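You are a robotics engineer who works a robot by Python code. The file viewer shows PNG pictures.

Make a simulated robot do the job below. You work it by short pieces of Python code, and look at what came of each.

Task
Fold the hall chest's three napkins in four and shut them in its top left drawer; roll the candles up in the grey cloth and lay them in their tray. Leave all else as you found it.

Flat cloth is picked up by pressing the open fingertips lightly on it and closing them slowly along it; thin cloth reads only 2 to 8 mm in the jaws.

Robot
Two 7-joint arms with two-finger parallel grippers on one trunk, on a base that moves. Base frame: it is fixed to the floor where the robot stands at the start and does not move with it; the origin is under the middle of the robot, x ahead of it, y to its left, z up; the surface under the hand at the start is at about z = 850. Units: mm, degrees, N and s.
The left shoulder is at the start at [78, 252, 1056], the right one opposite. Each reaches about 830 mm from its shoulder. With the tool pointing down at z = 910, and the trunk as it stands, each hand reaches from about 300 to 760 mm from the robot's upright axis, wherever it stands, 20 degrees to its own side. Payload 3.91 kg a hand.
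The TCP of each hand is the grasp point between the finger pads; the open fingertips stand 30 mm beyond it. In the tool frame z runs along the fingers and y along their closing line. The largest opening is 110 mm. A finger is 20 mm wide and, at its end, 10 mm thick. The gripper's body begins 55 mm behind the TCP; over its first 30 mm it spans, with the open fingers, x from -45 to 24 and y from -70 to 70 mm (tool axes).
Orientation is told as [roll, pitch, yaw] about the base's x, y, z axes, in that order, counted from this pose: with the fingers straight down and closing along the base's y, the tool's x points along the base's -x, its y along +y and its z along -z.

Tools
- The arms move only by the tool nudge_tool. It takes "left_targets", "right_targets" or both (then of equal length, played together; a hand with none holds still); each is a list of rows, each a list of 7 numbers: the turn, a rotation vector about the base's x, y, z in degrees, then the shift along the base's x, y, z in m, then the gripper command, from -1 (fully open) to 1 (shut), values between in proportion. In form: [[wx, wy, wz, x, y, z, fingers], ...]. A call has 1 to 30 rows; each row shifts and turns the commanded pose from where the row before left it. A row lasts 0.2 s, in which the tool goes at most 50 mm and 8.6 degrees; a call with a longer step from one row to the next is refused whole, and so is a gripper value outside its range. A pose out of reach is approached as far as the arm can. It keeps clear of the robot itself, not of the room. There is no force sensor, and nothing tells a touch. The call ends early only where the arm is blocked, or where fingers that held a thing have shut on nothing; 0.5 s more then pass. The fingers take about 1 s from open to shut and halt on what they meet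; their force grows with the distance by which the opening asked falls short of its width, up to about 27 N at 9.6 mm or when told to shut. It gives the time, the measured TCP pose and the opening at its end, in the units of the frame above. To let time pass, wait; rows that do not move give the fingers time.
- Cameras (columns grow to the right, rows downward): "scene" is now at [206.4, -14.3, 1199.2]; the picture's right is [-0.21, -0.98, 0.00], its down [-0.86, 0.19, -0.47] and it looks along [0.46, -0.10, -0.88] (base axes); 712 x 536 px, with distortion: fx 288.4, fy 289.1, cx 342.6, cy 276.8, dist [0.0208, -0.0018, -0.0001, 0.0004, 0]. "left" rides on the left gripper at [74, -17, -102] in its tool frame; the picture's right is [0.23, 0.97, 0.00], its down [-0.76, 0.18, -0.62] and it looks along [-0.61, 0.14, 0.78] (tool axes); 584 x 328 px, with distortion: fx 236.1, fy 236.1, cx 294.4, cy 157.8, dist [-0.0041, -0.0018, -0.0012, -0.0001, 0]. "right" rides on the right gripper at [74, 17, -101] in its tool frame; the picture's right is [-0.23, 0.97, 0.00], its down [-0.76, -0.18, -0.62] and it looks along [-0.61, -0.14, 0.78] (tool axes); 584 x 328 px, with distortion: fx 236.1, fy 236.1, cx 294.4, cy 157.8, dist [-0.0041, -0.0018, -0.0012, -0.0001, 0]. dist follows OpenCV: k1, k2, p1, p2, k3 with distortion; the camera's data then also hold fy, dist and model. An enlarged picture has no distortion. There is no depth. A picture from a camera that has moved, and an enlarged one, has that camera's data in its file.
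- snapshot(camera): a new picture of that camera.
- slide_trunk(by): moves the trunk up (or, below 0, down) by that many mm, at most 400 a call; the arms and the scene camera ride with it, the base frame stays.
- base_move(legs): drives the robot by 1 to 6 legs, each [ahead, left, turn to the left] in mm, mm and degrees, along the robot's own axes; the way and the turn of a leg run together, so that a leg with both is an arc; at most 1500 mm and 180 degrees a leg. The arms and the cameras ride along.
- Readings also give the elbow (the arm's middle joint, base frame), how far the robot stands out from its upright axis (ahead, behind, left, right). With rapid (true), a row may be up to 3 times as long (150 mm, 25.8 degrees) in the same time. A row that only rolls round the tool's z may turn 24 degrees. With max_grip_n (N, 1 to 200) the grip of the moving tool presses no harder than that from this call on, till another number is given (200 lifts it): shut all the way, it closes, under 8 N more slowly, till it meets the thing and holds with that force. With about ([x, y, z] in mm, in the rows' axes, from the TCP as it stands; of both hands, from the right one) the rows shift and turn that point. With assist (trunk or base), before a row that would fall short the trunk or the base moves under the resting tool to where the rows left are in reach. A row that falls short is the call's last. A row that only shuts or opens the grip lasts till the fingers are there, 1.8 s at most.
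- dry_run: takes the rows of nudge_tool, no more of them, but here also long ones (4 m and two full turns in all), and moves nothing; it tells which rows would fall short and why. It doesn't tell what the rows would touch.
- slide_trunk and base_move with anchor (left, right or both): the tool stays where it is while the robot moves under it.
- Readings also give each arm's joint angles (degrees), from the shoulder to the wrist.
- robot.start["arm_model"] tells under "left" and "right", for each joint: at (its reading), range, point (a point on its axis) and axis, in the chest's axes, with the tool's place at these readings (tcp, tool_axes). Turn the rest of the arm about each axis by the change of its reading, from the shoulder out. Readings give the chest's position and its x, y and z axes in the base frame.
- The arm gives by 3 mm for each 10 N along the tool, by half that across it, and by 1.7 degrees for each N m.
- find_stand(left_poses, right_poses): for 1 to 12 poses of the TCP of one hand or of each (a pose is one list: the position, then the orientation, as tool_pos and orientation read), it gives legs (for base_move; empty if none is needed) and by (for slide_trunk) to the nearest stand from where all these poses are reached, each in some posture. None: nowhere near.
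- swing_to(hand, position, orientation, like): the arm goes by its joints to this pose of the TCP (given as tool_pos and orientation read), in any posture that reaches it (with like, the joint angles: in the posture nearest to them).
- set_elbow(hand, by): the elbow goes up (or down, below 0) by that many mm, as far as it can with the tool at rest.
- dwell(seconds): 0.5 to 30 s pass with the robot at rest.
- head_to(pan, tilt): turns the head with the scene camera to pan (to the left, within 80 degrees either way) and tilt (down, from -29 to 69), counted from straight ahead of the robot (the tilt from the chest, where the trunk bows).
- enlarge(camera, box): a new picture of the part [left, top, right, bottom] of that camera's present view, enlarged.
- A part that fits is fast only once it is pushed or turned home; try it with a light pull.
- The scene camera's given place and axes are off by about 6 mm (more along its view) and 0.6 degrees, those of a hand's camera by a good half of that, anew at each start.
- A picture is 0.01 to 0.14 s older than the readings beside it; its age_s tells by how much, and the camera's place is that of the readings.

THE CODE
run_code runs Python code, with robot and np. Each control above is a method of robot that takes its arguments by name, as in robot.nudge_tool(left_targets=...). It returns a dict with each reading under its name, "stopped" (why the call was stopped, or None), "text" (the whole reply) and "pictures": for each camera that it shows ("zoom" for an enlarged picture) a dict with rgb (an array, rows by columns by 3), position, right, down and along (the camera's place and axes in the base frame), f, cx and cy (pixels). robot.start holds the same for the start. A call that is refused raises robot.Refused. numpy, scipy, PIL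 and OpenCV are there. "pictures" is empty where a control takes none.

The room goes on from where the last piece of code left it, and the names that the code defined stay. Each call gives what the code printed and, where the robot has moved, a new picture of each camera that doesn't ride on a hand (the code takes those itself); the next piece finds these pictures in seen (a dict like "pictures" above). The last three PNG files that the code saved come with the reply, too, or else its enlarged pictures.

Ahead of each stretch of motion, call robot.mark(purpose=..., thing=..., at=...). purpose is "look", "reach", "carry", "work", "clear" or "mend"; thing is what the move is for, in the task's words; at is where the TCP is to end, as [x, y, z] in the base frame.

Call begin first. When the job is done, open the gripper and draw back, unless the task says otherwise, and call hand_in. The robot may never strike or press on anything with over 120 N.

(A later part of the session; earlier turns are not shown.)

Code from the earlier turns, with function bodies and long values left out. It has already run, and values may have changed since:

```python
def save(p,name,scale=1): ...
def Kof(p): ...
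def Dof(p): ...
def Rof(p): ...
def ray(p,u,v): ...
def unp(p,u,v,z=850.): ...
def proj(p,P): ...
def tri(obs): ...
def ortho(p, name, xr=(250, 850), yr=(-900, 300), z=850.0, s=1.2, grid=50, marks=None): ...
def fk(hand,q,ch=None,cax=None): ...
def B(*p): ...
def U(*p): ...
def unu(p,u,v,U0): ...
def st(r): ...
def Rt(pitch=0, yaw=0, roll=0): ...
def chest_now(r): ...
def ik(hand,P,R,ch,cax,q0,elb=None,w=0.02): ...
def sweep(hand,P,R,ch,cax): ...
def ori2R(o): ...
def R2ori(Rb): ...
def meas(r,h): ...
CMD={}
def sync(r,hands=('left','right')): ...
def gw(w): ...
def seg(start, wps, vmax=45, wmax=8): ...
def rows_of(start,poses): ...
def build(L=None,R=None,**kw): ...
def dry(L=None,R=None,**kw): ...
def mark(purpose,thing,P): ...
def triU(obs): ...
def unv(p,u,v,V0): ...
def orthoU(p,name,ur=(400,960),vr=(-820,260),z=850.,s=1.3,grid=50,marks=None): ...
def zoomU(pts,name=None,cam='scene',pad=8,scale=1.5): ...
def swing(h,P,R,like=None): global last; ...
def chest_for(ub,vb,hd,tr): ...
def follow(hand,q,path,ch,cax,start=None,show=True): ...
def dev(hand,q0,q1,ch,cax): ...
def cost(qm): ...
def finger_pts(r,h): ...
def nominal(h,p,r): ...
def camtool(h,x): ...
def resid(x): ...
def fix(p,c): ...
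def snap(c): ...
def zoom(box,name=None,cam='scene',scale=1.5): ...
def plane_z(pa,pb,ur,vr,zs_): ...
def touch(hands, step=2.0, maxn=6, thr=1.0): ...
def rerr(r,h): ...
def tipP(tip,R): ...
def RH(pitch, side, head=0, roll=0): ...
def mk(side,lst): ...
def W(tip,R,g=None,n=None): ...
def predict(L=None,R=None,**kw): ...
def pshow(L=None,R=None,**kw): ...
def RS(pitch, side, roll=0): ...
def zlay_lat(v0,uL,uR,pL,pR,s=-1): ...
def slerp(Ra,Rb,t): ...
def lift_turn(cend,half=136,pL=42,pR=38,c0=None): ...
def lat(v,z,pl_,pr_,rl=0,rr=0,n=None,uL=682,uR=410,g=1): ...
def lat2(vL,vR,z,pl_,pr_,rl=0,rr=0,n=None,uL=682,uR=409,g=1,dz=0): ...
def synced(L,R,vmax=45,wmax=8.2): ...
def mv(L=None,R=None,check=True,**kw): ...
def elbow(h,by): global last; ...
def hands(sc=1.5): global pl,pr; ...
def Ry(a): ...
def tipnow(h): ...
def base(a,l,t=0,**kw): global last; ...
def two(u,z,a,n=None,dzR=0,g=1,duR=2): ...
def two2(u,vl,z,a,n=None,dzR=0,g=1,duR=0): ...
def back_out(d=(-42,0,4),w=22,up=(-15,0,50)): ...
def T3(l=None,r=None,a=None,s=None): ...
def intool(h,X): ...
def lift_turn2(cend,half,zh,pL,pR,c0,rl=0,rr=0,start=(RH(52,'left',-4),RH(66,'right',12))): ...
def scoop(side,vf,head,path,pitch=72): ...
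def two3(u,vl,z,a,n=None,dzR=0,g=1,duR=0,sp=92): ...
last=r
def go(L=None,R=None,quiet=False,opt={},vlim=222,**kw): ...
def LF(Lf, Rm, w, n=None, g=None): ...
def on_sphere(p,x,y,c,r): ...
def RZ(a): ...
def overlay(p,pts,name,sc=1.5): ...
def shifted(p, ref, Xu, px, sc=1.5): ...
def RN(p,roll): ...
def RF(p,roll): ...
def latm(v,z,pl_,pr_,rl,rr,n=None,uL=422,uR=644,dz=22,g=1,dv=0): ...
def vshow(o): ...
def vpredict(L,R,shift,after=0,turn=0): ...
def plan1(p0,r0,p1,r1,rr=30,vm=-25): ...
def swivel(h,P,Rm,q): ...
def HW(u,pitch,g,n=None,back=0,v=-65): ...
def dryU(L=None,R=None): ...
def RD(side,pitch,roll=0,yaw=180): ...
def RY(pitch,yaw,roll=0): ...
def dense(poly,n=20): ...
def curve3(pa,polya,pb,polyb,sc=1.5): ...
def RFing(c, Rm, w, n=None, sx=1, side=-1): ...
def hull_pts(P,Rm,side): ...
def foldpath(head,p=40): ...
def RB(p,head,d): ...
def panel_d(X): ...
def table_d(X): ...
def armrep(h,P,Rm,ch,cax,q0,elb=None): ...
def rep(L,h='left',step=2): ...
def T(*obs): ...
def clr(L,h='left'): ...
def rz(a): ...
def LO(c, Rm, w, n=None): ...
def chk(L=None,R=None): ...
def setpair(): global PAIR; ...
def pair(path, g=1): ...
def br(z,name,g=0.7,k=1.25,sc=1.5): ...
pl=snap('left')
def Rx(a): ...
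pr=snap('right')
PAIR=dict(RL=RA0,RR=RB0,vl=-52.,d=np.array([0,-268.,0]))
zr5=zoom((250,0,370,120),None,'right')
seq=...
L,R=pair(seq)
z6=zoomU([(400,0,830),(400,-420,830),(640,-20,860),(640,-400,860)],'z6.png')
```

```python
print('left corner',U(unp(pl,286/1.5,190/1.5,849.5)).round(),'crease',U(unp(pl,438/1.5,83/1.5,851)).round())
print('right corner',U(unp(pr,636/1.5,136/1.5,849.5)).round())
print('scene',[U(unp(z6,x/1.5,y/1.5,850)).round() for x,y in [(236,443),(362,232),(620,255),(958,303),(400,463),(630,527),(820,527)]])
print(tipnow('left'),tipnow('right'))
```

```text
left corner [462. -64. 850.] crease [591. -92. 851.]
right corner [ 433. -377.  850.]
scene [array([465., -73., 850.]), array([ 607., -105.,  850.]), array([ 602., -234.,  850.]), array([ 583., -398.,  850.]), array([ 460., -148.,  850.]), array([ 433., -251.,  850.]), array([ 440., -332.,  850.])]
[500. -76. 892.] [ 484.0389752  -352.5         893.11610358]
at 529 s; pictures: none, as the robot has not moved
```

```python
PAIR['d']=np.array([-25,-275.5,0])
seq=[(485,875,4,-27,2),(475,864,4,-29,2)]
L,R=pair(seq); chk(L,R); r=mv(L,R)
mark('clear','beige napkin',CMD['left']['P']+[-57,0,54])
L,R=back_out(); chk(L,R); r=mv(L,R)
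z6=zoomU([(400,0,830),(400,-420,830),(640,-20,860),(640,-400,860)],'z6.png')
orthoU(z6,'o.png',(380,660),(-420,-20),850.,2.4,50)
```

```text
left err 0.0 fore-panel 111 wrist-table/panel [122. 146.] hull panel 129.0 table 26.0 low v None | elbow v 107.0 110.0 end [ -1. 107. 922.] q2 25.0 q4 99.0 q6 -34.0 -32.0 q7 -74.0 -74.0
right err 0.0 fore-panel 190 wrist-table/panel [142. 174.] hull panel 129.0 table 53.0 low v None | elbow v -619.0 -613.0 end [  41. -619.  922.] q2 19.0 q4 101.0 q6 -51.0 -50.0 q7 -36.0 -34.0
left t 529.8 at [449.7 -73.3 875.6] err [ 1.1 -1.1  0.5] rot err [-0.1 -0.2 -0.1] w 1.8 elbow [  0. 108. 923.] q [ 30.  26. -25.  99.  15. -32. -74.]
right t 529.8 at [ 422.  -361.6  876.2] err [-0.7 -0.1 -0.8] rot err [ 0.1 -0.1  0.1] w 1.8 elbow [  39. -619.  921.] q [ 38.  20. -48. 101. -22. -50. -34.]
left err 0.0 fore-panel 113 wrist-table/panel [123. 136.] hull panel 92.0 table 42.0 low v None | elbow v 107.0 126.0 end [-35. 126. 922.] q2 25.0 q4 118.0 q6 -44.0 -32.0 q7 -74.0 -71.0
right err 0.0 fore-panel 191 wrist-table/panel [148. 163.] hull panel 103.0 table 73.0 low v None | elbow v -635.0 -618.0 end [  24. -635.  920.] q2 20.0 q4 118.0 q6 -63.0 -50.0 q7 -39.0 -34.0
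left t 531.6 at [393.8 -72.6 933.8] err [0.5 0.  0.2] rot err [-0.1  0.   0.3] w 21.7 elbow [-35. 122. 920.] q [ 23.  28. -20. 118.  13. -44. -71.]
right t 531.6 at [ 366.7 -362.1  934.4] err [-0.7 -0.9 -1. ] rot err [ 0.1 -0.   0.1] w 21.7 elbow [  25. -639.  921.] q [ 36.  23. -49. 119. -20. -63. -38.]
at 532 s; pictures: scene, z6.png, o.png
```

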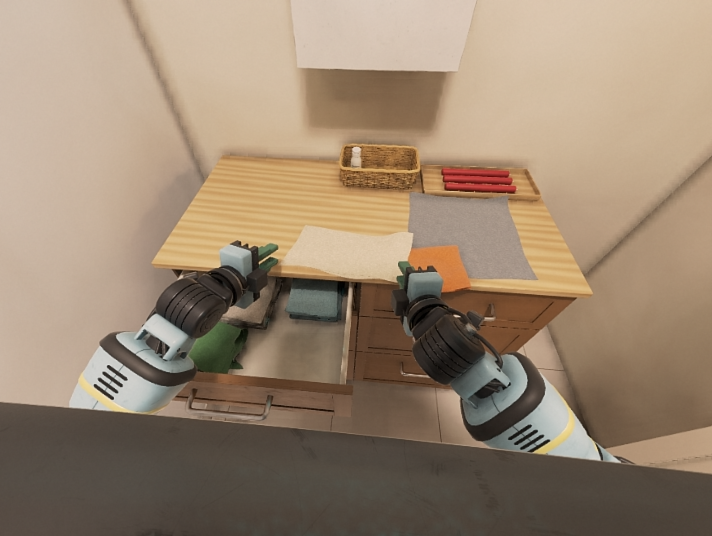

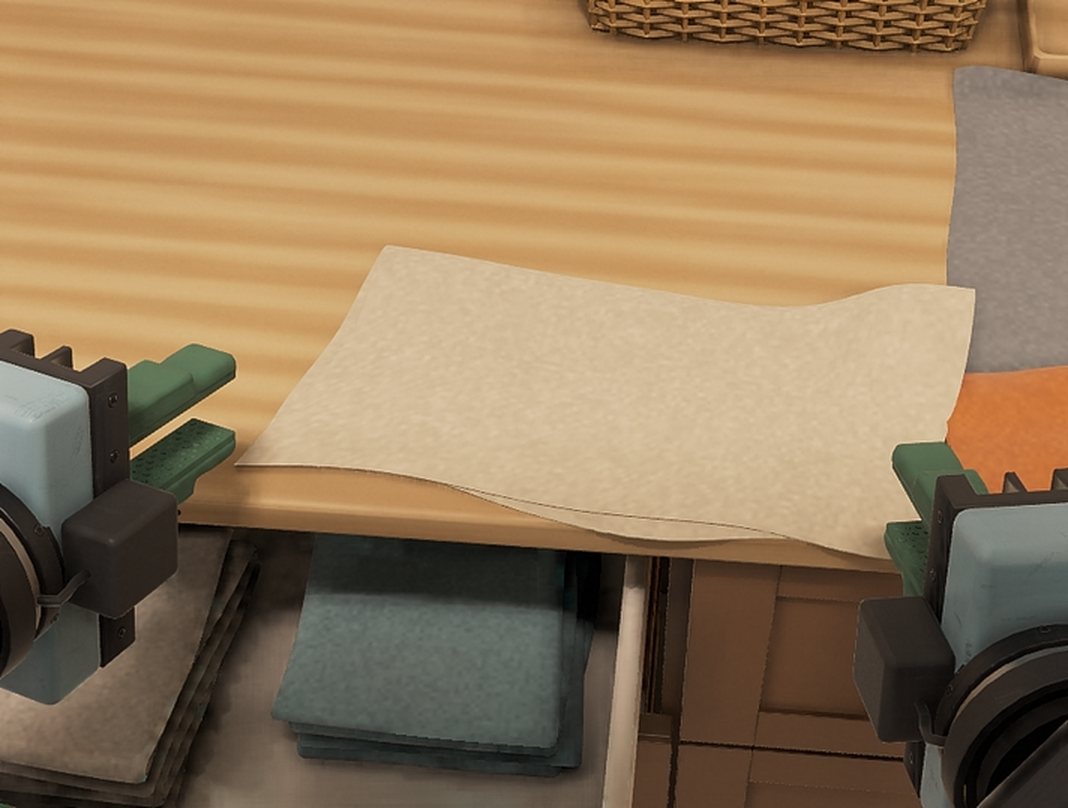

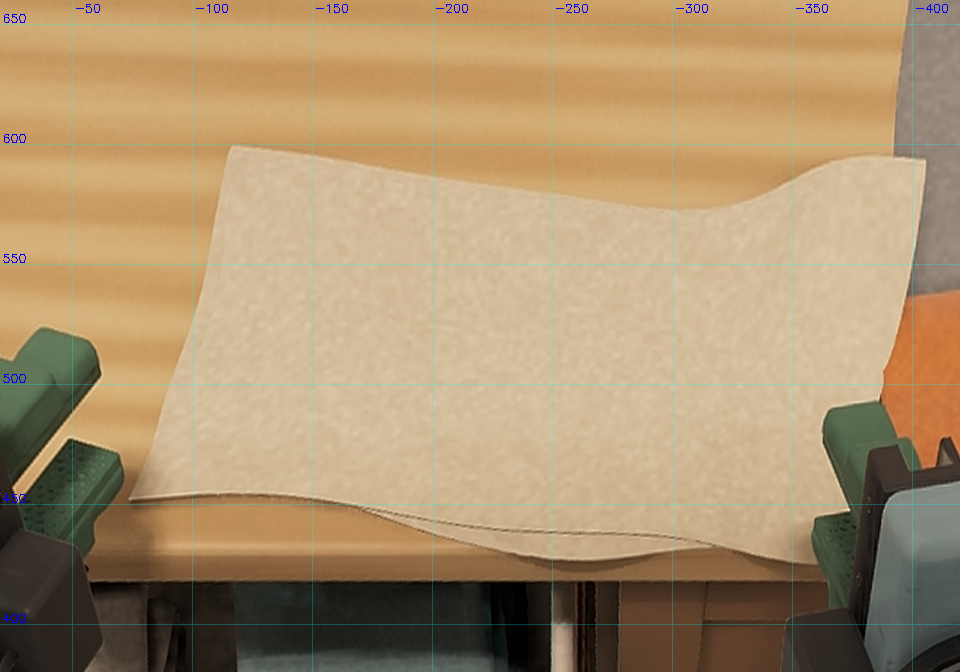

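```python
def PC(c,Rm,w,n=None):   # by the lowest tip corner of the lower finger
    y=Rm[:,1]*np.sign(Rm[2,1]); x=Rm[:,0]*np.sign(Rm[2,0]); return W(np.array(c,float)+y*(w/2+7)+x*8,Rm,gw(w),n)
def lowroll(p,side,head,r=18):
    # rolled so that the camera side is raised
    best=[RH(p,side,head)@rz(s*r) for s in (1,-1)]; return max(best,key=lambda M:M[2,0])
def turn_path(c_list,ang_list,rad,zl,zr,hl,hr,n=3):
    L=[];R=[]
    for c,a,h1,h2 in zip(c_list,ang_list,hl,hr):
        d=rad*np.array([np.cos(np.radians(a)),np.sin(np.radians(a))])
        L.append(PC((*(np.array(c)+d),zl),lowroll(56,'left',h1),22,n)); R.append(PC((*(np.array(c)-d),zr),lowroll(56,'right',h2),22,n))
    return L,R
cs=[(515,-242),(545,-215),(570,-190),(578,-172),(570,-165),(553,-165)]; an=[84,68,48,28,10,0]
hl=[-12,-16,-22,-28,-34,-36]; hr=[20,22,24,26,28,28]
L,R=turn_path(cs,an,82,850,850,hl,hr)
L0,R0=turn_path(cs[:1],an[:1],82,880,880,hl,hr,None)
chk(L0+L,R0+R); print(dryU(L0+L,R0+R))
```

```text
left err 1.8 fore-panel 130 wrist-table/panel [110. 192.] hull panel 128.0 table 2.0 low v None | elbow v -40.0 104.0 end [ 201.  -10. 1058.] q2 0.0 q4 112.0 q6 -56.0 -29.0 q7 -169.0 -74.0
right err 0.0 fore-panel 182 wrist-table/panel [112. 204.] hull panel 138.0 table 3.0 low v None | elbow v -637.0 -504.0 end [ 149. -504.  984.] q2 0.0 q4 112.0 q6 -61.0 -46.0 q7 -67.0 -44.0
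left hand would fall short: row 19 (row 19: the arm is stretched; short by 4.0 mm and 1.0 degrees; another posture of the arm reaches the last pose; with assist the robot looks for a place from which the rows are in reach)
at 532 s; pictures: scene
```

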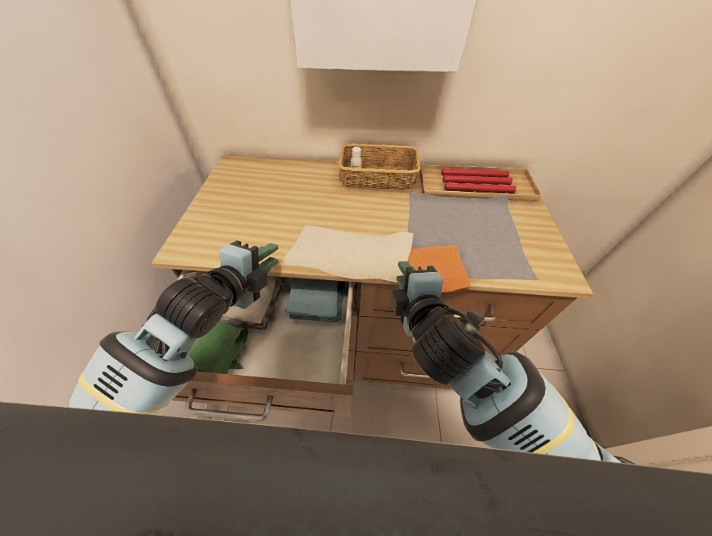

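```python
def lowroll(p,side,head,r=15):
    best=[RH(p,side,head)@rz(s*r) for s in (1,-1)]; return min(best,key=lambda M:M[2,0])
def turn_path(c_list,ang_list,rad,zl,zr,hl,hr,n=3,w=56,p=54):
    L=[];R=[]
    for c,a,h1,h2 in zip(c_list,ang_list,hl,hr):
        d=rad*np.array([np.cos(np.radians(a)),np.sin(np.radians(a))])
        L.append(PC((*(np.array(c)+d),zl),lowroll(p,'left',h1),w,n)); R.append(PC((*(np.array(c)-d),zr),lowroll(p,'right',h2),w,n))
    return L,R
cs=[(515,-242),(535,-212),(556,-185),(562,-165),(558,-152),(553,-150)]; an=[84,68,48,28,10,0]
hl=[-12,-16,-22,-28,-32,-34]; hr=[20,22,26,30,32,32]
L,R=turn_path(cs,an,72,850,850,hl,hr)
L0,R0=turn_path(cs[:1],an[:1],72,880,880,hl,hr,None)
chk(L0+L,R0+R); print(dryU(L0+L,R0+R))
def handgap(L,R):
    L_,R_=synced(L,R); ps_=build(L_,R_); o=predict(L_,R_); ch,cax=chest_now(last); out=[]
    for i in range(len(ps_['left'])):
        S={}
        for h in ('left','right'):
            P,Rm,g=ps_[h][i]; pts,_=fk(h,o[h]['Q'][i],ch,cax)
            sp=[(P+Rm@np.array([0,y,z]),30) for y in(-45,0,45) for z in(-75,)]+[(P+Rm@np.array([-42,0,-90]),20),(P+Rm@np.array([74,0,-102]),22),(P+Rm@np.array([0,0,-130]),45),(pts[5],55)]+[(pts[3]+(pts[5]-pts[3])*t,65) for t in (0.3,0.5,0.65)]+[(P+Rm@np.array([0,y*(1-g)*27.5,z]),14) for y in(-1,1) for z in(20,-10,-40)]
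            S[h]=sp
        out.append(min(np.linalg.norm(a-b)-ra-rb for a,ra in S['left'] for b,rb in S['right']))
    return np.round(out)
print(handgap(L0+L,R0+R))
```

```text
left err 0.0 fore-panel 128 wrist-table/panel [127. 197.] hull panel 133.0 table 19.0 low v None | elbow v -17.0 86.0 end [ 193.  -14. 1042.] q2 3.0 q4 112.0 q6 -61.0 -40.0 q7 -112.0 -60.0
right err 0.0 fore-panel 192 wrist-table/panel [128. 209.] hull panel 136.0 table 19.0 low v None | elbow v -622.0 -465.0 end [ 145. -465.  988.] q2 -7.0 q4 112.0 q6 -63.0 -48.0 q7 -51.0 -40.0
every row is in reach
[173. 137. 102.  68.  68.  68.  68.  70.  74.  78.  82.  80.  72.  62.  53.  46.  39.  29.  20.  14.   9.   4.]
at 532 s; pictures: scene
```

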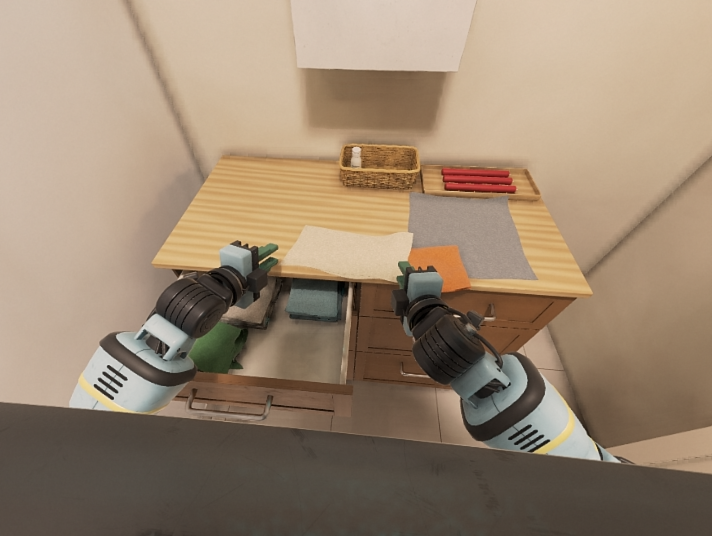

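```python
an=[99,83,63,43,25,15]
L,R=turn_path(cs,an,72,850,850,hl,hr); L0,R0=turn_path(cs[:1],an[:1],72,880,880,hl,hr,None)
print(handgap(L0+L,R0+R)); chk(L0+L,R0+R)
mark('work','beige napkin',L[-1][0])
L1,R1=turn_path(cs[:1],an[:1],72,853,853,hl,hr,2)
r=mv(L0+L1,R0+R1); b0={h:meas(last,h)[0][2]-CMD[h]['P'][2] for h in CMD}; zc={h:CMD[h]['P'][2] for h in CMD}
touch(['left','right'],step=1.5,maxn=6,thr=0.9)
zl,zr=853+CMD['left']['P'][2]-zc['left'],853+CMD['right']['P'][2]-zc['right']; print(zl,zr,b0)
L,R=turn_path(cs[1:3],an[1:3],72,zl-0.3,zr-0.3,hl[1:3],hr[1:3],4)
r=mv(L,R)
z6=zoomU([(380,0,830),(380,-420,830),(740,-20,860),(740,-400,860)],'z6.png')
```

```text
[172. 135. 100.  67.  67.  67.  67.  68.  71.  76.  79.  84.  91.  87.  77.  69.  60.  52.  45.  42.  38.  33.]
left err 0.0 fore-panel 125 wrist-table/panel [127. 194.] hull panel 129.0 table 19.0 low v None | elbow v -15.0 87.0 end [ 189.   -1. 1037.] q2 4.0 q4 113.0 q6 -63.0 -42.0 q7 -113.0 -60.0
right err 0.0 fore-panel 197 wrist-table/panel [127. 211.] hull panel 138.0 table 19.0 low v None | elbow v -621.0 -481.0 end [ 144. -481.  984.] q2 -4.0 q4 111.0 q6 -63.0 -47.0 q7 -52.0 -40.0
left t 533.2 at [ 502.5 -169.6  900.3] err [ 1.6 -0.7  0.6] rot err [-0.1  0.1  0.1] w 56.3 elbow [ 80. -18. 929.] q [ 44.   3. -24.  88.   1. -58. -60.]
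right t 533.2 at [ 523.5 -315.7  899.1] err [-0.2 -0.2 -0.6] rot err [ 0.  -0.1 -0.1] w 56.0 elbow [ 139. -561.  976.] q [ 58.   9. -46.  77.  11. -51. -47.]
left cmd 898.2 z 898.0 lag -0.8
right cmd 898.2 z 897.2 lag -0.4
left cmd 896.7 z 897.6 lag 0.3
right cmd 896.7 z 896.1 lag 0.0
left cmd 895.2 z 897.2 lag 1.4
right cmd 895.2 z 894.9 lag 0.3
right cmd 893.7 z 894.6 lag 1.5
848.5 847.0 {'left': np.float64(0.6405660765058201), 'right': np.float64(-0.5594339234941117)}
left t 537.6 at [ 586.7 -119.8  897.8] err [ 0.4 -1.4  2.9] rot err [ 0.  -0.3  0. ] w 55.6 elbow [147.  18. 987.] q [ 59.  10. -25.  63.  29. -45. -82.]
right t 537.6 at [ 520.2 -251.7  894.6] err [-0.9  0.   1.2] rot err [-0.  -0.5 -0.1] w 55.6 elbow [ 151. -522.  985.] q [ 61.   3. -49.  70.  12. -47. -50.]
at 538 s; pictures: scene, z6.png
```

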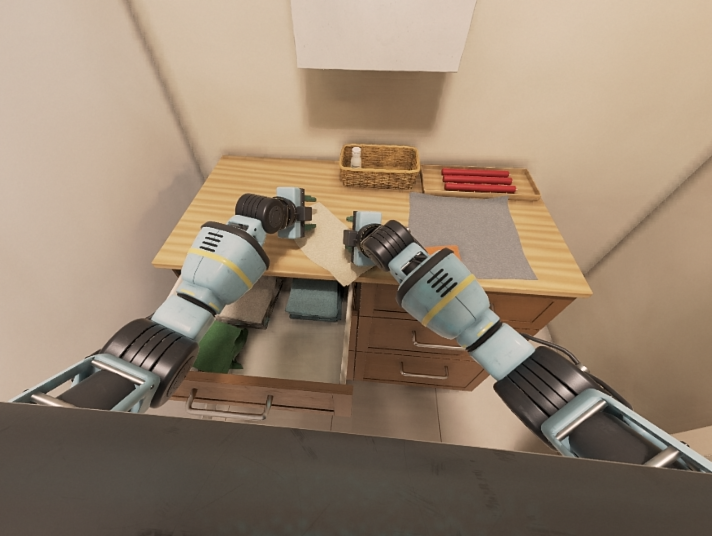

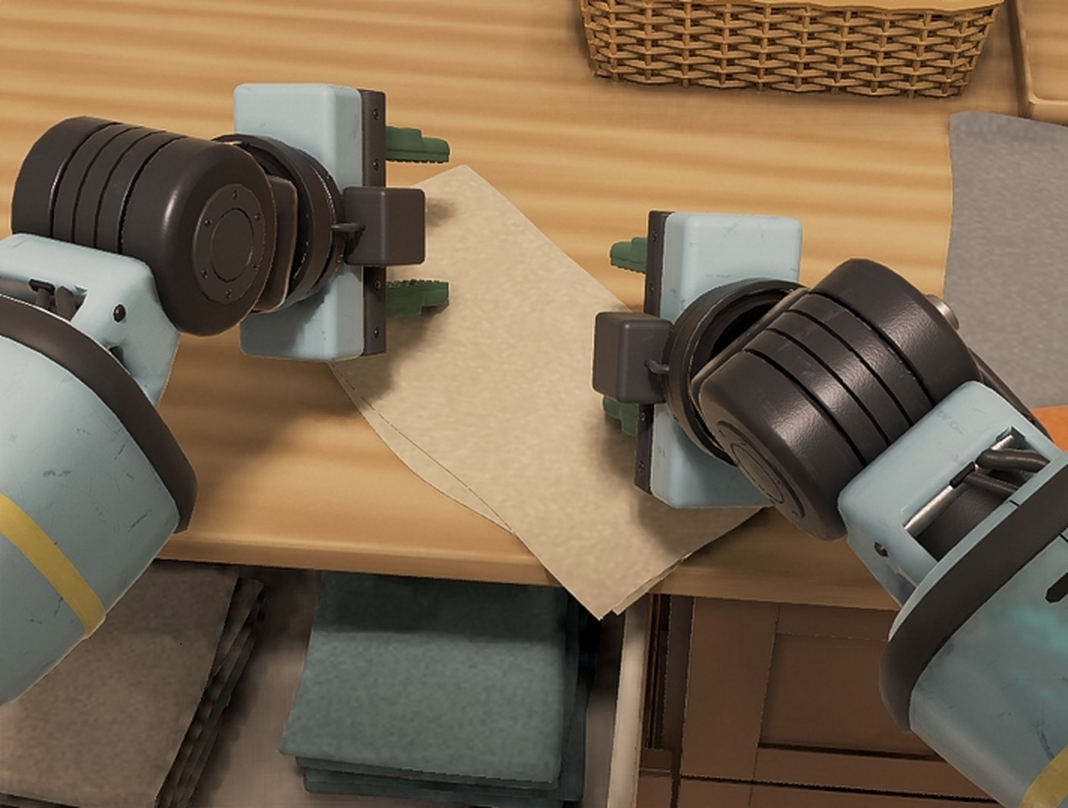

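```python
an[-1]=17; cs[-1]=(549,-150)
L,R=turn_path(cs[3:],an[3:],72,zl+0.6,zr-0.3,hl[3:],hr[3:],4)
r=mv(L,R)
Pl,Pr=CMD['left']['P'],CMD['right']['P']
vl,vr=-105,-205
L=[(Pl+[0,0,25],None,None,1),W((480,-80,950),RH(60,'left',-22),gw(80)),W((400,-92,915),RH(68,'left',-18),gw(92))]+scoop('left',vl,-18,[(366,866,96,None)])
R=[(Pr+[0,0,25],None,None,1),W((430,-225,935),RH(62,'right',22),gw(80)),W((385,-222,905),RH(68,'right',18),gw(92))]+scoop('right',vr,18,[(366,866,96,None)])
chk(L,R); print(handgap(L,R)); mark('reach','beige napkin',scoop('left',vl,-18,[(417,853,0,1)])[0][0]); r=mv(L,R); hands()
z6=zoomU([(370,-20,850),(370,-300,850),(740,-20,850),(740,-300,850)],'z6.png')
orthoU(z6,'o.png',(370,750),(-300,0),850.,2.2,50)
```

```text
left t 540.5 at [ 617.2 -126.1  897.8] err [ 1.2 -0.1  2. ] rot err [ 0.1 -0.2  0.4] w 55.6 elbow [ 185.    6. 1033.] q [  70.    7.  -26.   42.   52.  -42. -110.]
right t 540.5 at [ 478.4 -175.1  894.1] err [ 0.3 -1.2  0.7] rot err [ 0.  -0.5  0.1] w 55.3 elbow [ 143. -486.  981.] q [ 60.  -3. -53.  70.  10. -48. -49.]
left err 0.0 fore-panel 114 wrist-table/panel [151.  94.] hull panel 24.0 table 43.0 low v None | elbow v 13.0 109.0 end [-119.   84.  899.] q2 9.0 q4 120.0 q6 -58.0 -30.0 q7 -106.0 -80.0
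right err 0.0 fore-panel 116 wrist-table/panel [154.  94.] hull panel 24.0 table 45.0 low v None | elbow v -556.0 -487.0 end [  25. -556.  903.] q2 -3.0 q4 105.0 q6 -64.0 -52.0 q7 -50.0 -29.0
[ 37.  49.  70.  97. 116. 103.  91.  80.  79.  79.]
left t 543.0 at [340.2 -82.4 875.4] err [ 1.3 -0.5  0.1] rot err [-0.3  0.1  0.1] w 95.5 elbow [-114.   95.  903.] q [  8.  23. -17. 117.   5. -30. -76.]
right t 543.0 at [ 338.7 -227.8  874.5] err [-0.2  0.3 -0.8] rot err [-0.   0.1 -0.1] w 96.2 elbow [  21. -555.  902.] q [ 35.   9. -61. 101. -38. -54. -29.]
at 543 s; pictures: scene, r0.png, z6.png, o.png
```

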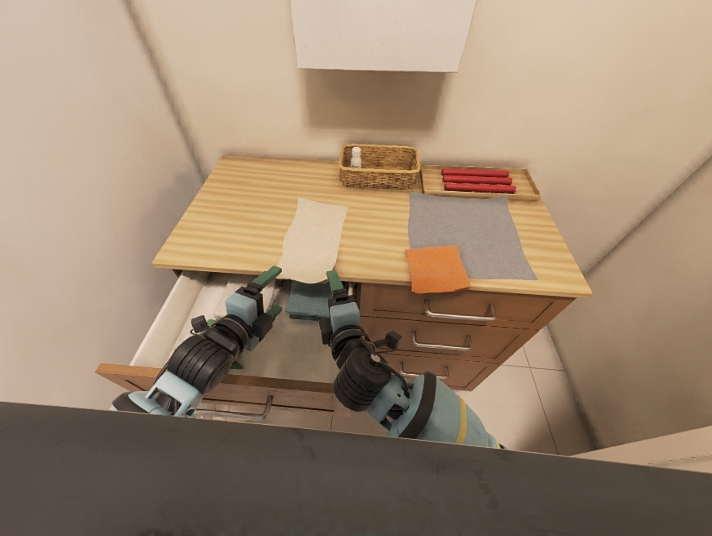

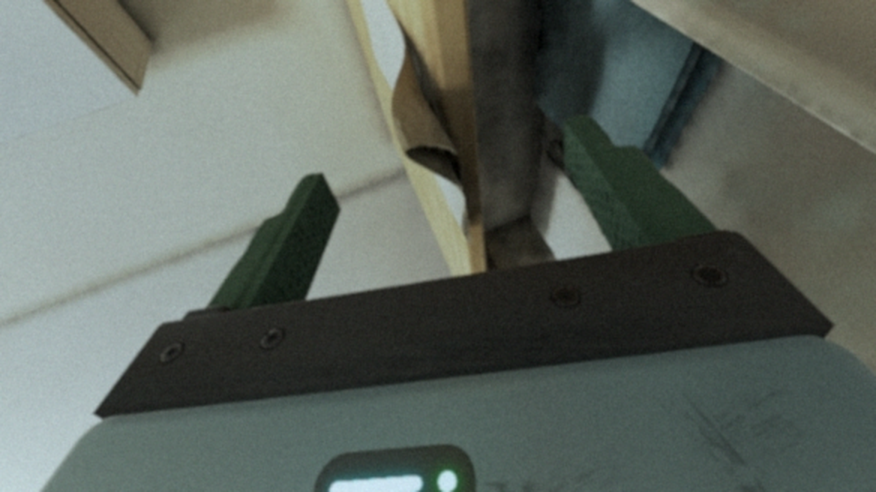

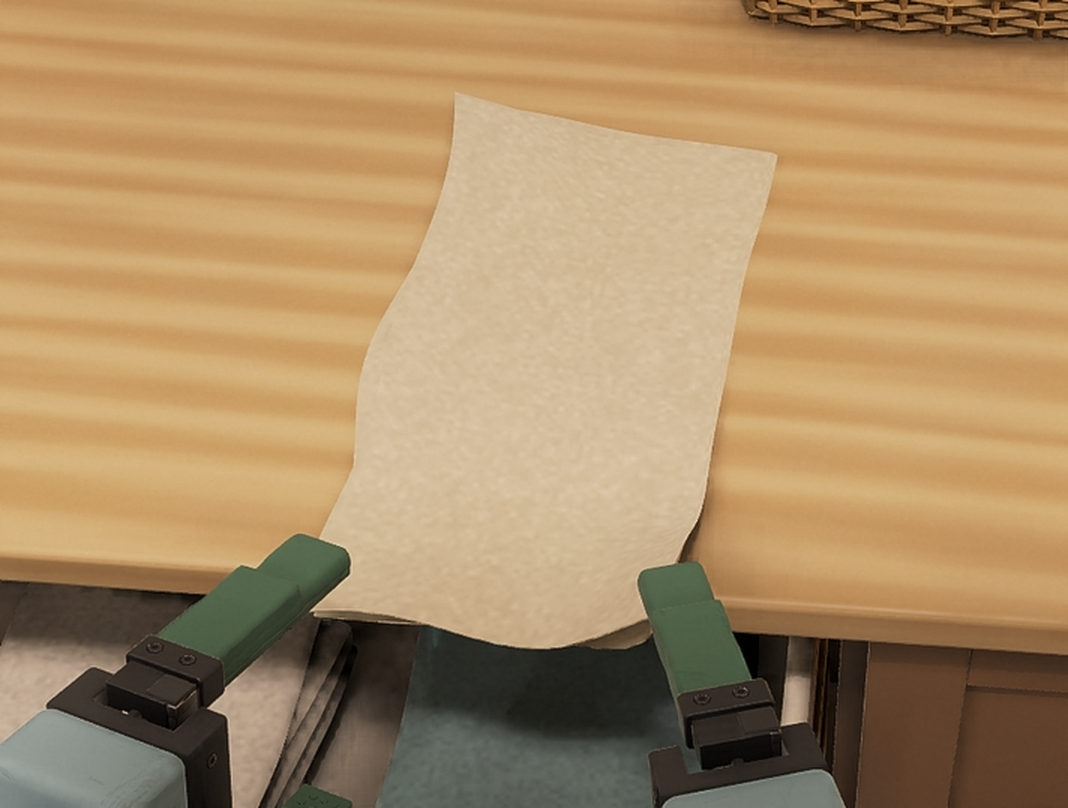

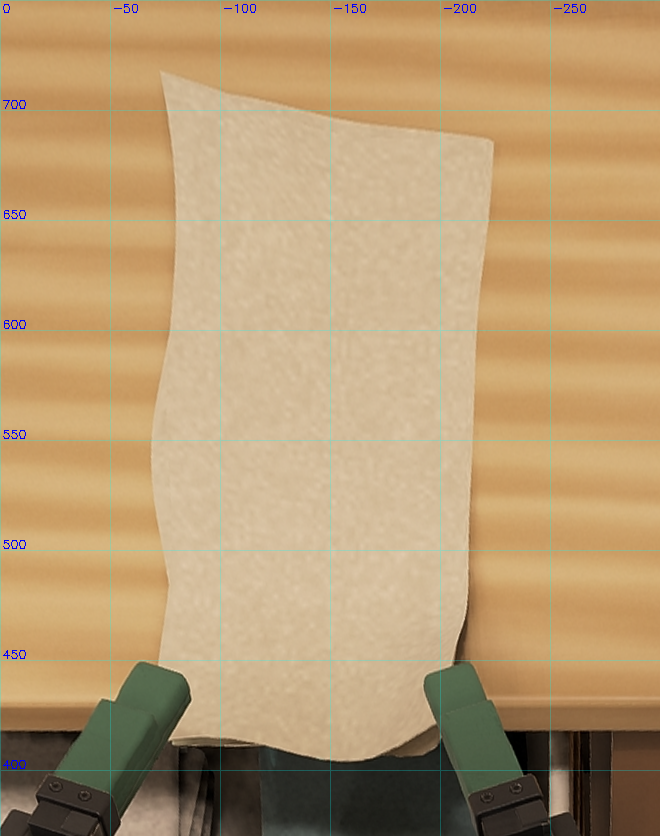

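```python
zl5=zoom((230,20,370,190),'zl5.png','left'); zr5=zoom((230,40,370,170),None,'right'); br(zr5,'zr5.png',0.7,1.25)
print([U(unp(z6,x/1.5,y/1.5,849)).round() for x,y in [(312,614),(380,614),(470,638),(540,648),(600,648),(645,640)]])
```

```text
[array([413., -77., 849.]), array([ 415., -102.,  849.]), array([ 408., -136.,  849.]), array([ 405., -162.,  849.]), array([ 407., -183.,  849.]), array([ 412., -198.,  849.])]
at 543 s; pictures: zl5.png, zr5.png
```

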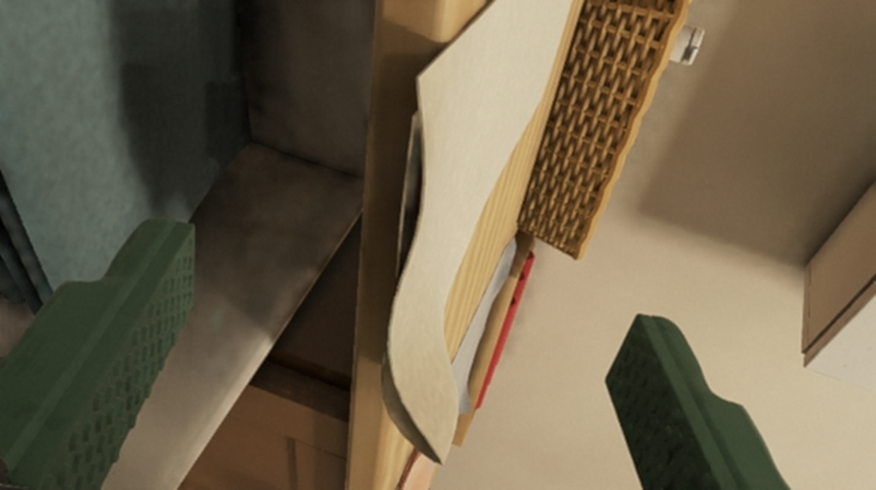

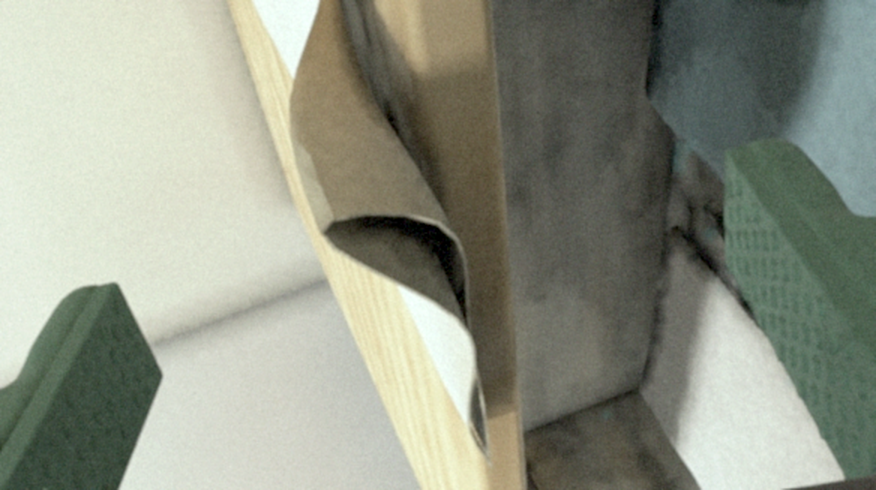

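```python
print('corners',T((zl5,418,77),(z6,290,612)),U(unu(zl5,418/1.5,77/1.5,409)).round(),U(unu(zl5,414/1.5,112/1.5,409)).round(),'crease corner',T((zl5,440,463),(zr5,326,232)))
vl,vr=-90,-186
SP=[(395,850,96,2),(428,850,90,2),(426,853,76,1),(424,856,64,1),(423,864,48,1),(420,872,26,2),(426,870,22,2),(426,861,0,2),(426,861,0,2)]
L=scoop('left',vl,-18,SP); R=scoop('right',vr,18,[(u+1,z,w,n) for u,z,w,n in SP])
chk(L,R); print(handgap(L,R).min()); r=mv(L,R); hands()
z6=zoomU([(370,-20,850),(370,-300,850),(560,-20,850),(560,-300,850)],'z6.png')
```

```text
corners (array([414.7, -68.8, 845.6]), array([1.2, 1.2])) [413. -28. 846.] [414. -37. 846.] crease corner (array([ 398. , -205.6,  875.4]), array([1.9, 1.9]))
left err 0.0 fore-panel 89 wrist-table/panel [155.  89.] hull panel 35.0 table 88.0 low v None | elbow v 85.0 97.0 end [-57.  88. 902.] q2 21.0 q4 114.0 q6 -31.0 -27.0 q7 -77.0 -76.0
right err 0.0 fore-panel 93 wrist-table/panel [154.  89.] hull panel 35.0 table 87.0 low v None | elbow v -538.0 -504.0 end [  64. -506.  921.] q2 0.0 q4 95.0 q6 -52.0 -47.0 q7 -29.0 -25.0
35.0
left t 546.2 at [400.  -86.9 870.3] err [ 1.2 -0.5  0. ] rot err [-0.1  0.   0.2] w 2.4 elbow [-56.  85. 901.] q [ 19.  21. -20. 107.   8. -29. -77.]
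right t 546.2 at [ 399.6 -189.3  869.1] err [-0.3 -0.  -1.2] rot err [-0.   0.1  0.1] w 2.4 elbow [  64. -507.  920.] q [ 43.   1. -60.  84. -36. -48. -27.]
at 546 s; pictures: scene, l0.png, r0.png, z6.png
```

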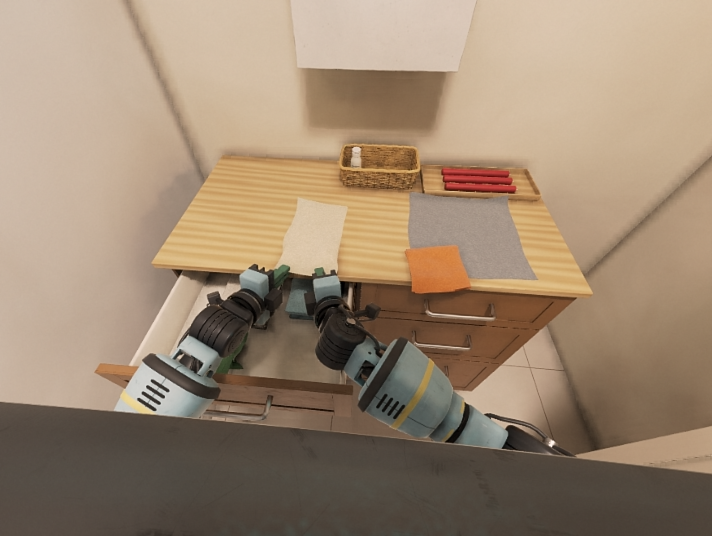

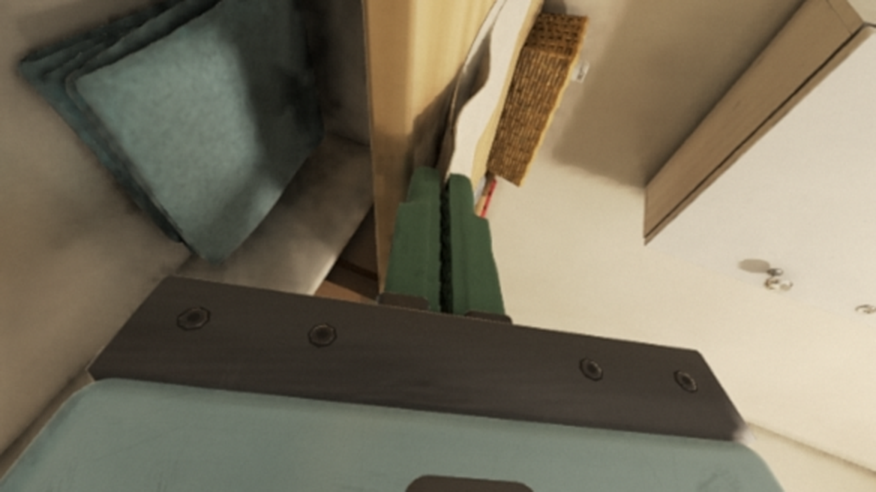

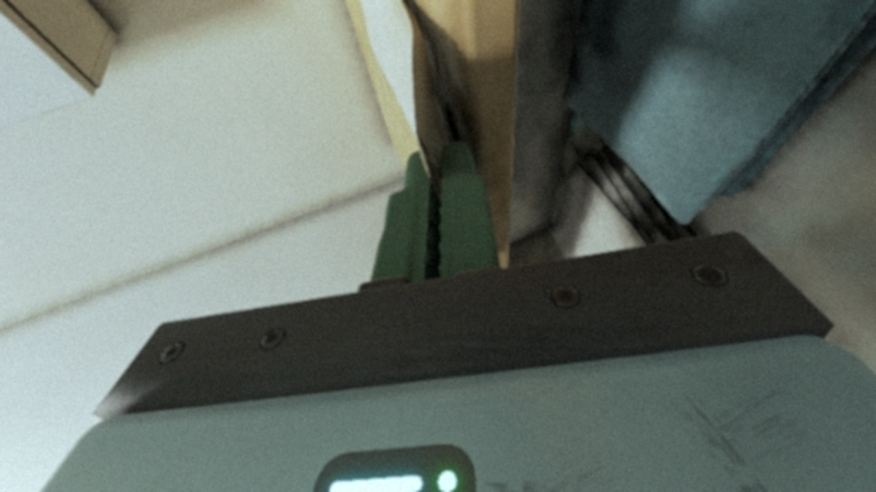

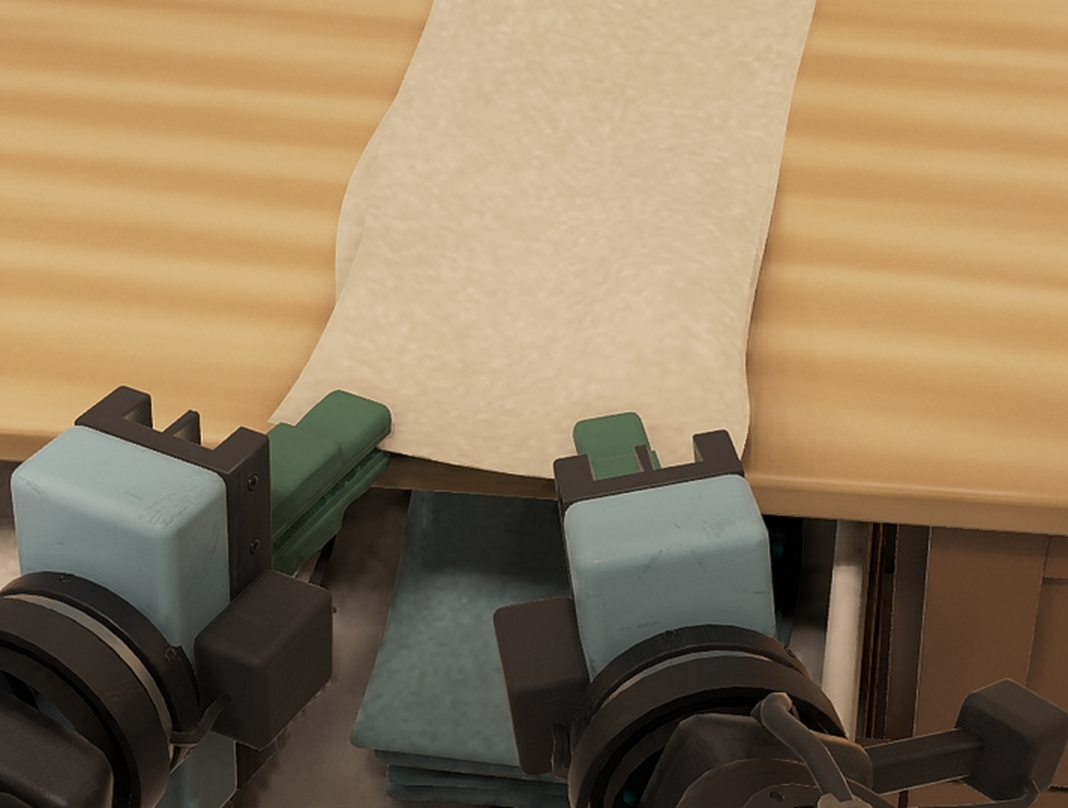

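```python
setpair(); print(PAIR['vl'],PAIR['d'])
up=[(415,900,6,-4,2),(395,975,14,-10,3),(365,1030,18,-15,3),(345,1058,20,-15,3)]
L,R=pair(up); chk(L,R); mark('work','beige napkin',tipP((590,-110,950),Ry(9)@PAIR['RL'])); r=mv(L,R); robot.dwell(seconds=1.0); hands()
z4=zoomU([(300,-20,720),(300,-290,720),(420,-40,1030),(420,-260,1030)],'z4.png')
```

```text
-95.1987151397265 [  1.         -85.27765002   0.        ]
left err 0.0 fore-panel 121 wrist-table/panel [176. 136.] hull panel 81.0 table 97.0 low v None | elbow v 93.0 103.0 end [ 60.  98. 945.] q2 22.0 q4 140.0 q6 -98.0 -37.0 q7 -76.0 -63.0
right err 0.0 fore-panel 129 wrist-table/panel [175. 136.] hull panel 82.0 table 96.0 low v None | elbow v -514.0 -469.0 end [ 126. -469.  969.] q2 -6.0 q4 117.0 q6 -101.0 -54.0 q7 -48.0 -32.0
left t 548.9 at [ 324.4 -101.7 1075.8] err [ 1.7 -0.3 -0.2] rot err [-0.3 -0.2 -0.2] w 2.4 elbow [ 60.  95. 943.] q [ 42.  22. -16. 140.  27. -97. -64.]
right t 548.9 at [ 323.8 -203.9 1074.8] err [ 0.2  0.4 -0.9] rot err [ 0.1 -0.2 -0.2] w 2.4 elbow [ 124. -468.  968.] q [  56.   -6.  -51.  117.   -3. -101.  -48.]
at 550 s; pictures: scene, l0.png, r0.png, z4.png
```

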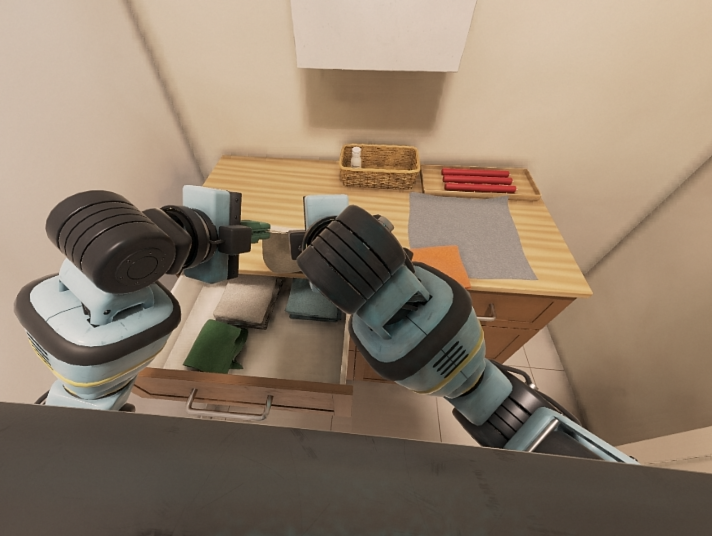

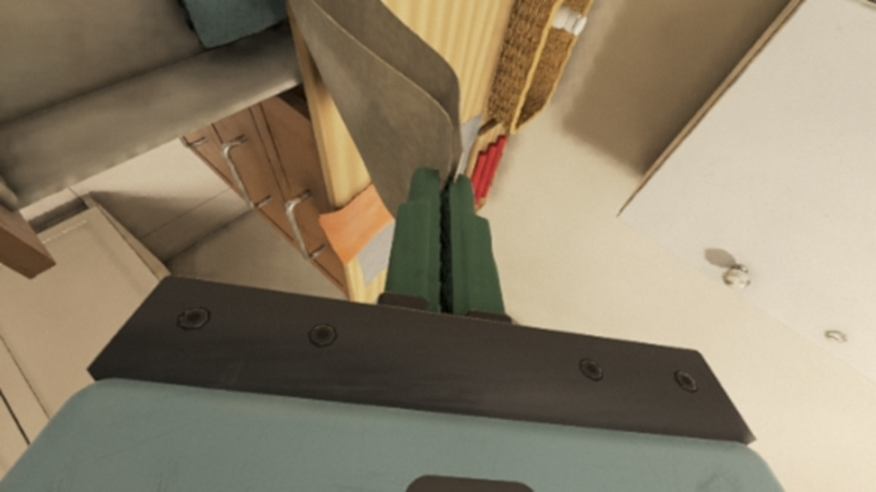

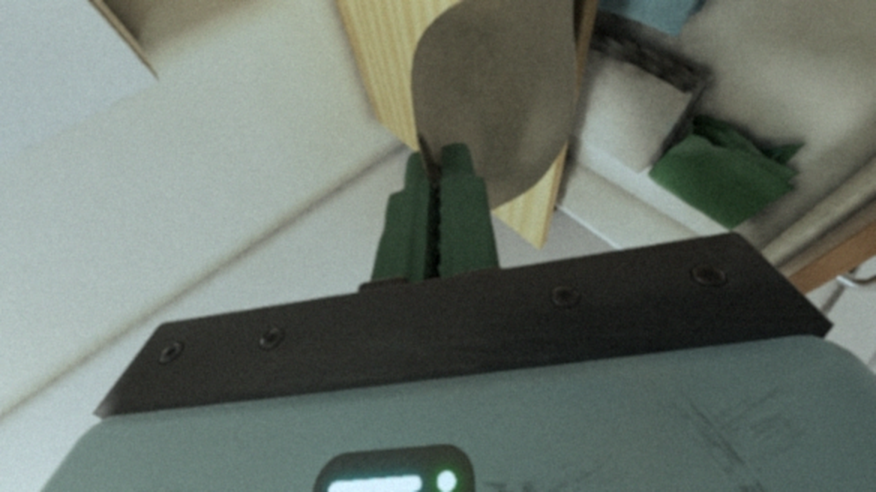

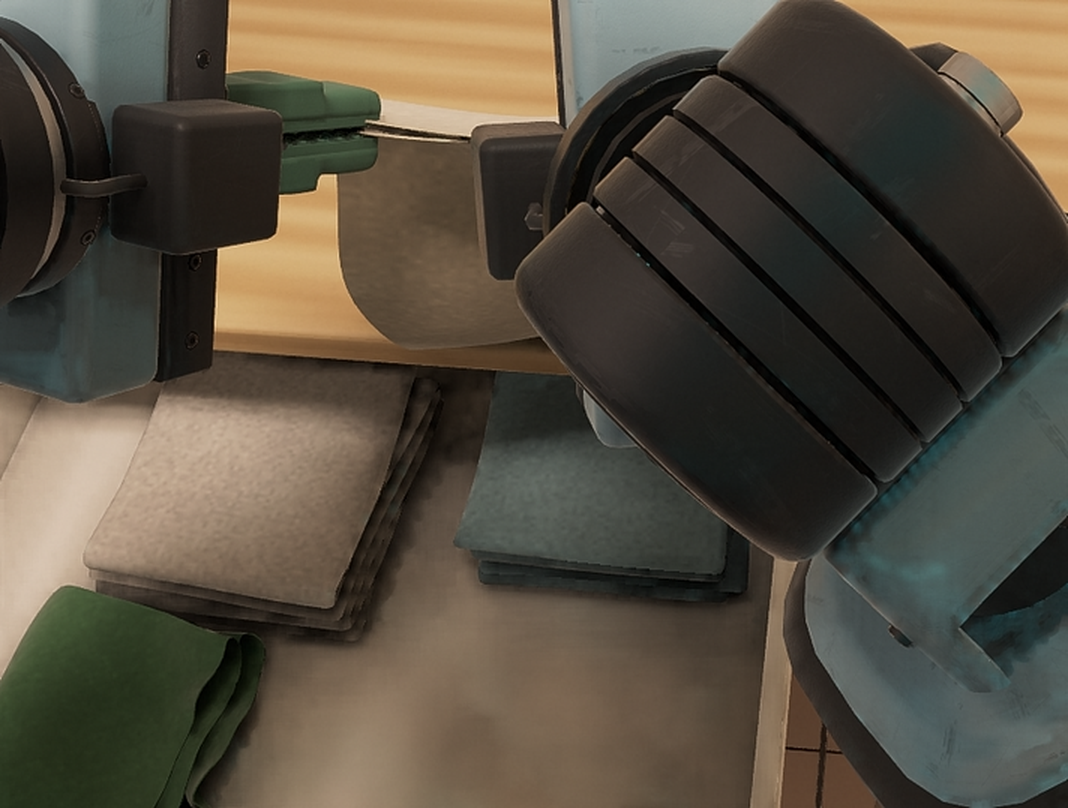

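```python
zl5=zoom((170,0,330,100),'zl5.png','left')
for s in ([(355,1100,14,-15),(360,1130,8,-15)],[(330,1060,26,-15),(315,1060,30,-15)],[(340,1090,22,-15),(340,1120,20,-15)],[(330,1060,20,-45),(320,1075,20,-60)]):
    L,R=pair(s); chk(L,R); print(dryU(L,R))
```

```text
left err 3.0 fore-panel 158 wrist-table/panel [393. 361.] hull panel 262.0 table 287.0 low v None | elbow v 3.0 93.0 end [ 87.   3. 935.] q2 5.0 q4 141.0 q6 -102.0 -98.0 q7 -82.0 -64.0
right err 0.0 fore-panel 247 wrist-table/panel [392. 361.] hull panel 262.0 table 286.0 low v None | elbow v -466.0 -464.0 end [ 151. -466.  996.] q2 -7.0 q4 119.0 q6 -101.0 -99.0 q7 -51.0 -50.0
every row is in reach
left err 0.0 fore-panel 179 wrist-table/panel [383. 347.] hull panel 239.0 table 289.0 low v None | elbow v 102.0 105.0 end [ 86. 102. 963.] q2 24.0 q4 141.0 q6 -110.0 -105.0 q7 -58.0 -55.0
right err 0.0 fore-panel 233 wrist-table/panel [382. 346.] hull panel 238.0 table 288.0 low v None | elbow v -453.0 -446.0 end [ 127. -446.  977.] q2 -10.0 q4 118.0 q6 -112.0 -107.0 q7 -49.0 -47.0
every row is in reach
left err 0.0 fore-panel 177 wrist-table/panel [400. 369.] hull panel 263.0 table 300.0 low v None | elbow v 83.0 87.0 end [116.  83. 978.] q2 20.0 q4 140.0 q6 -110.0 -107.0 q7 -61.0 -60.0
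right err 0.0 fore-panel 241 wrist-table/panel [399. 369.] hull panel 263.0 table 299.0 low v None | elbow v -449.0 -441.0 end [ 150. -441. 1003.] q2 -11.0 q4 118.0 q6 -110.0 -107.0 q7 -51.0 -50.0
every row is in reach
left err 10.3 fore-panel 155 wrist-table/panel [377. 335.] hull panel 228.0 table 281.0 low v None | elbow v -24.0 -6.0 end [ 73. -24. 925.] q2 2.0 q4 141.0 q6 -112.0 -107.0 q7 -77.0 -75.0
right err 0.0 fore-panel 250 wrist-table/panel [378. 334.] hull panel 228.0 table 280.0 low v None | elbow v -490.0 -488.0 end [ 123. -490.  962.] q2 -3.0 q4 128.0 q6 -108.0 -104.0 q7 -50.0 -50.0
every row is in reach
at 550 s; pictures: scene, zl5.png
```

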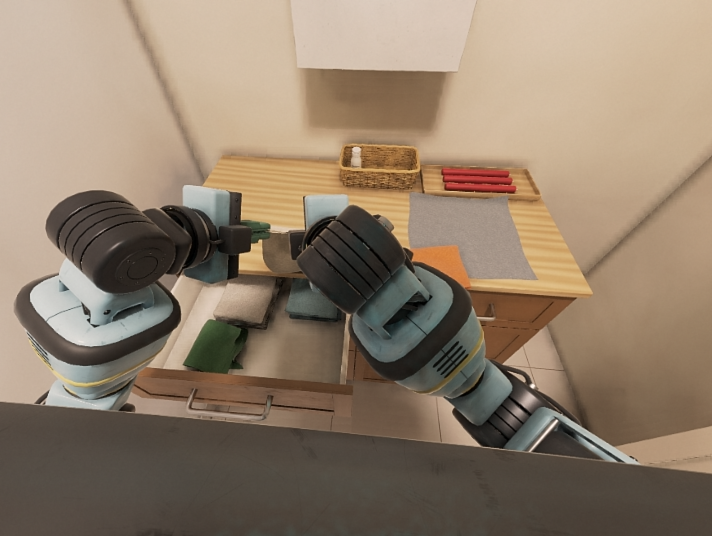

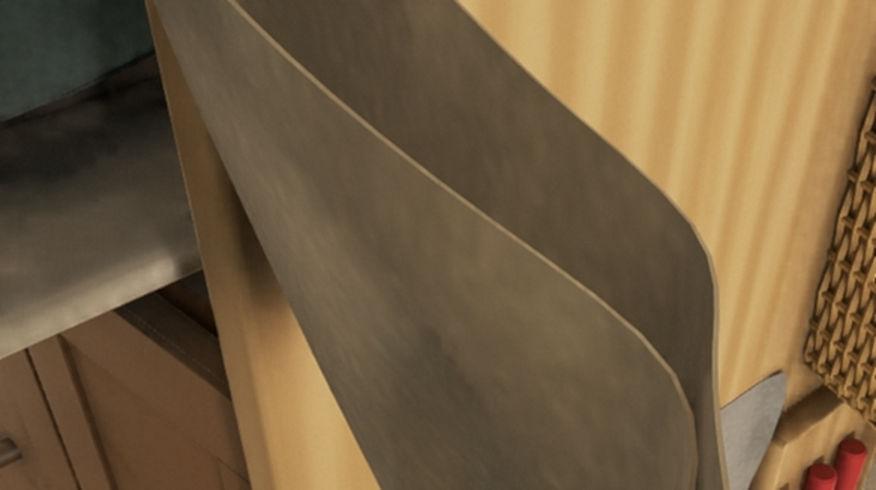

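```python
s=[(342,1095,20,-15,2),(340,1128,19,-15,2),(322,1100,26,-15,2),(335,1065,23,-15,2)]
L,R=pair(s); chk(L,R); r=mv(L,R); robot.dwell(seconds=1.0); hands()
z4=zoomU([(300,-20,720),(300,-290,720),(420,-40,1030),(420,-260,1030)],'z4.png')
```

```text
left err 0.6 fore-panel 174 wrist-table/panel [382. 346.] hull panel 239.0 table 284.0 low v None | elbow v 82.0 108.0 end [ 75. 108. 958.] q2 20.0 q4 141.0 q6 -112.0 -102.0 q7 -63.0 -54.0
right err 0.0 fore-panel 240 wrist-table/panel [382. 345.] hull panel 239.0 table 283.0 low v None | elbow v -498.0 -439.0 end [ 168. -498. 1008.] q2 -12.0 q4 118.0 q6 -112.0 -104.0 q7 -51.0 -35.0
left t 552.9 at [ 314.8 -102.3 1084.1] err [ 1.1 -0.9 -0. ] rot err [ 0.  -0.1  0.1] w 2.4 elbow [  82.  165. 1004.] q [ 52.  37. -28. 140.  37. -94. -47.]
right t 552.9 at [ 315.2 -204.4 1083.5] err [ 0.7 -0.1 -0.2] rot err [-0.1  0.2 -0.1] w 2.4 elbow [ 138. -467.  981.] q [  59.   -7.  -51.  118.    2. -105.  -46.]
at 556 s; pictures: scene, l0.png, r0.png, z4.png
```

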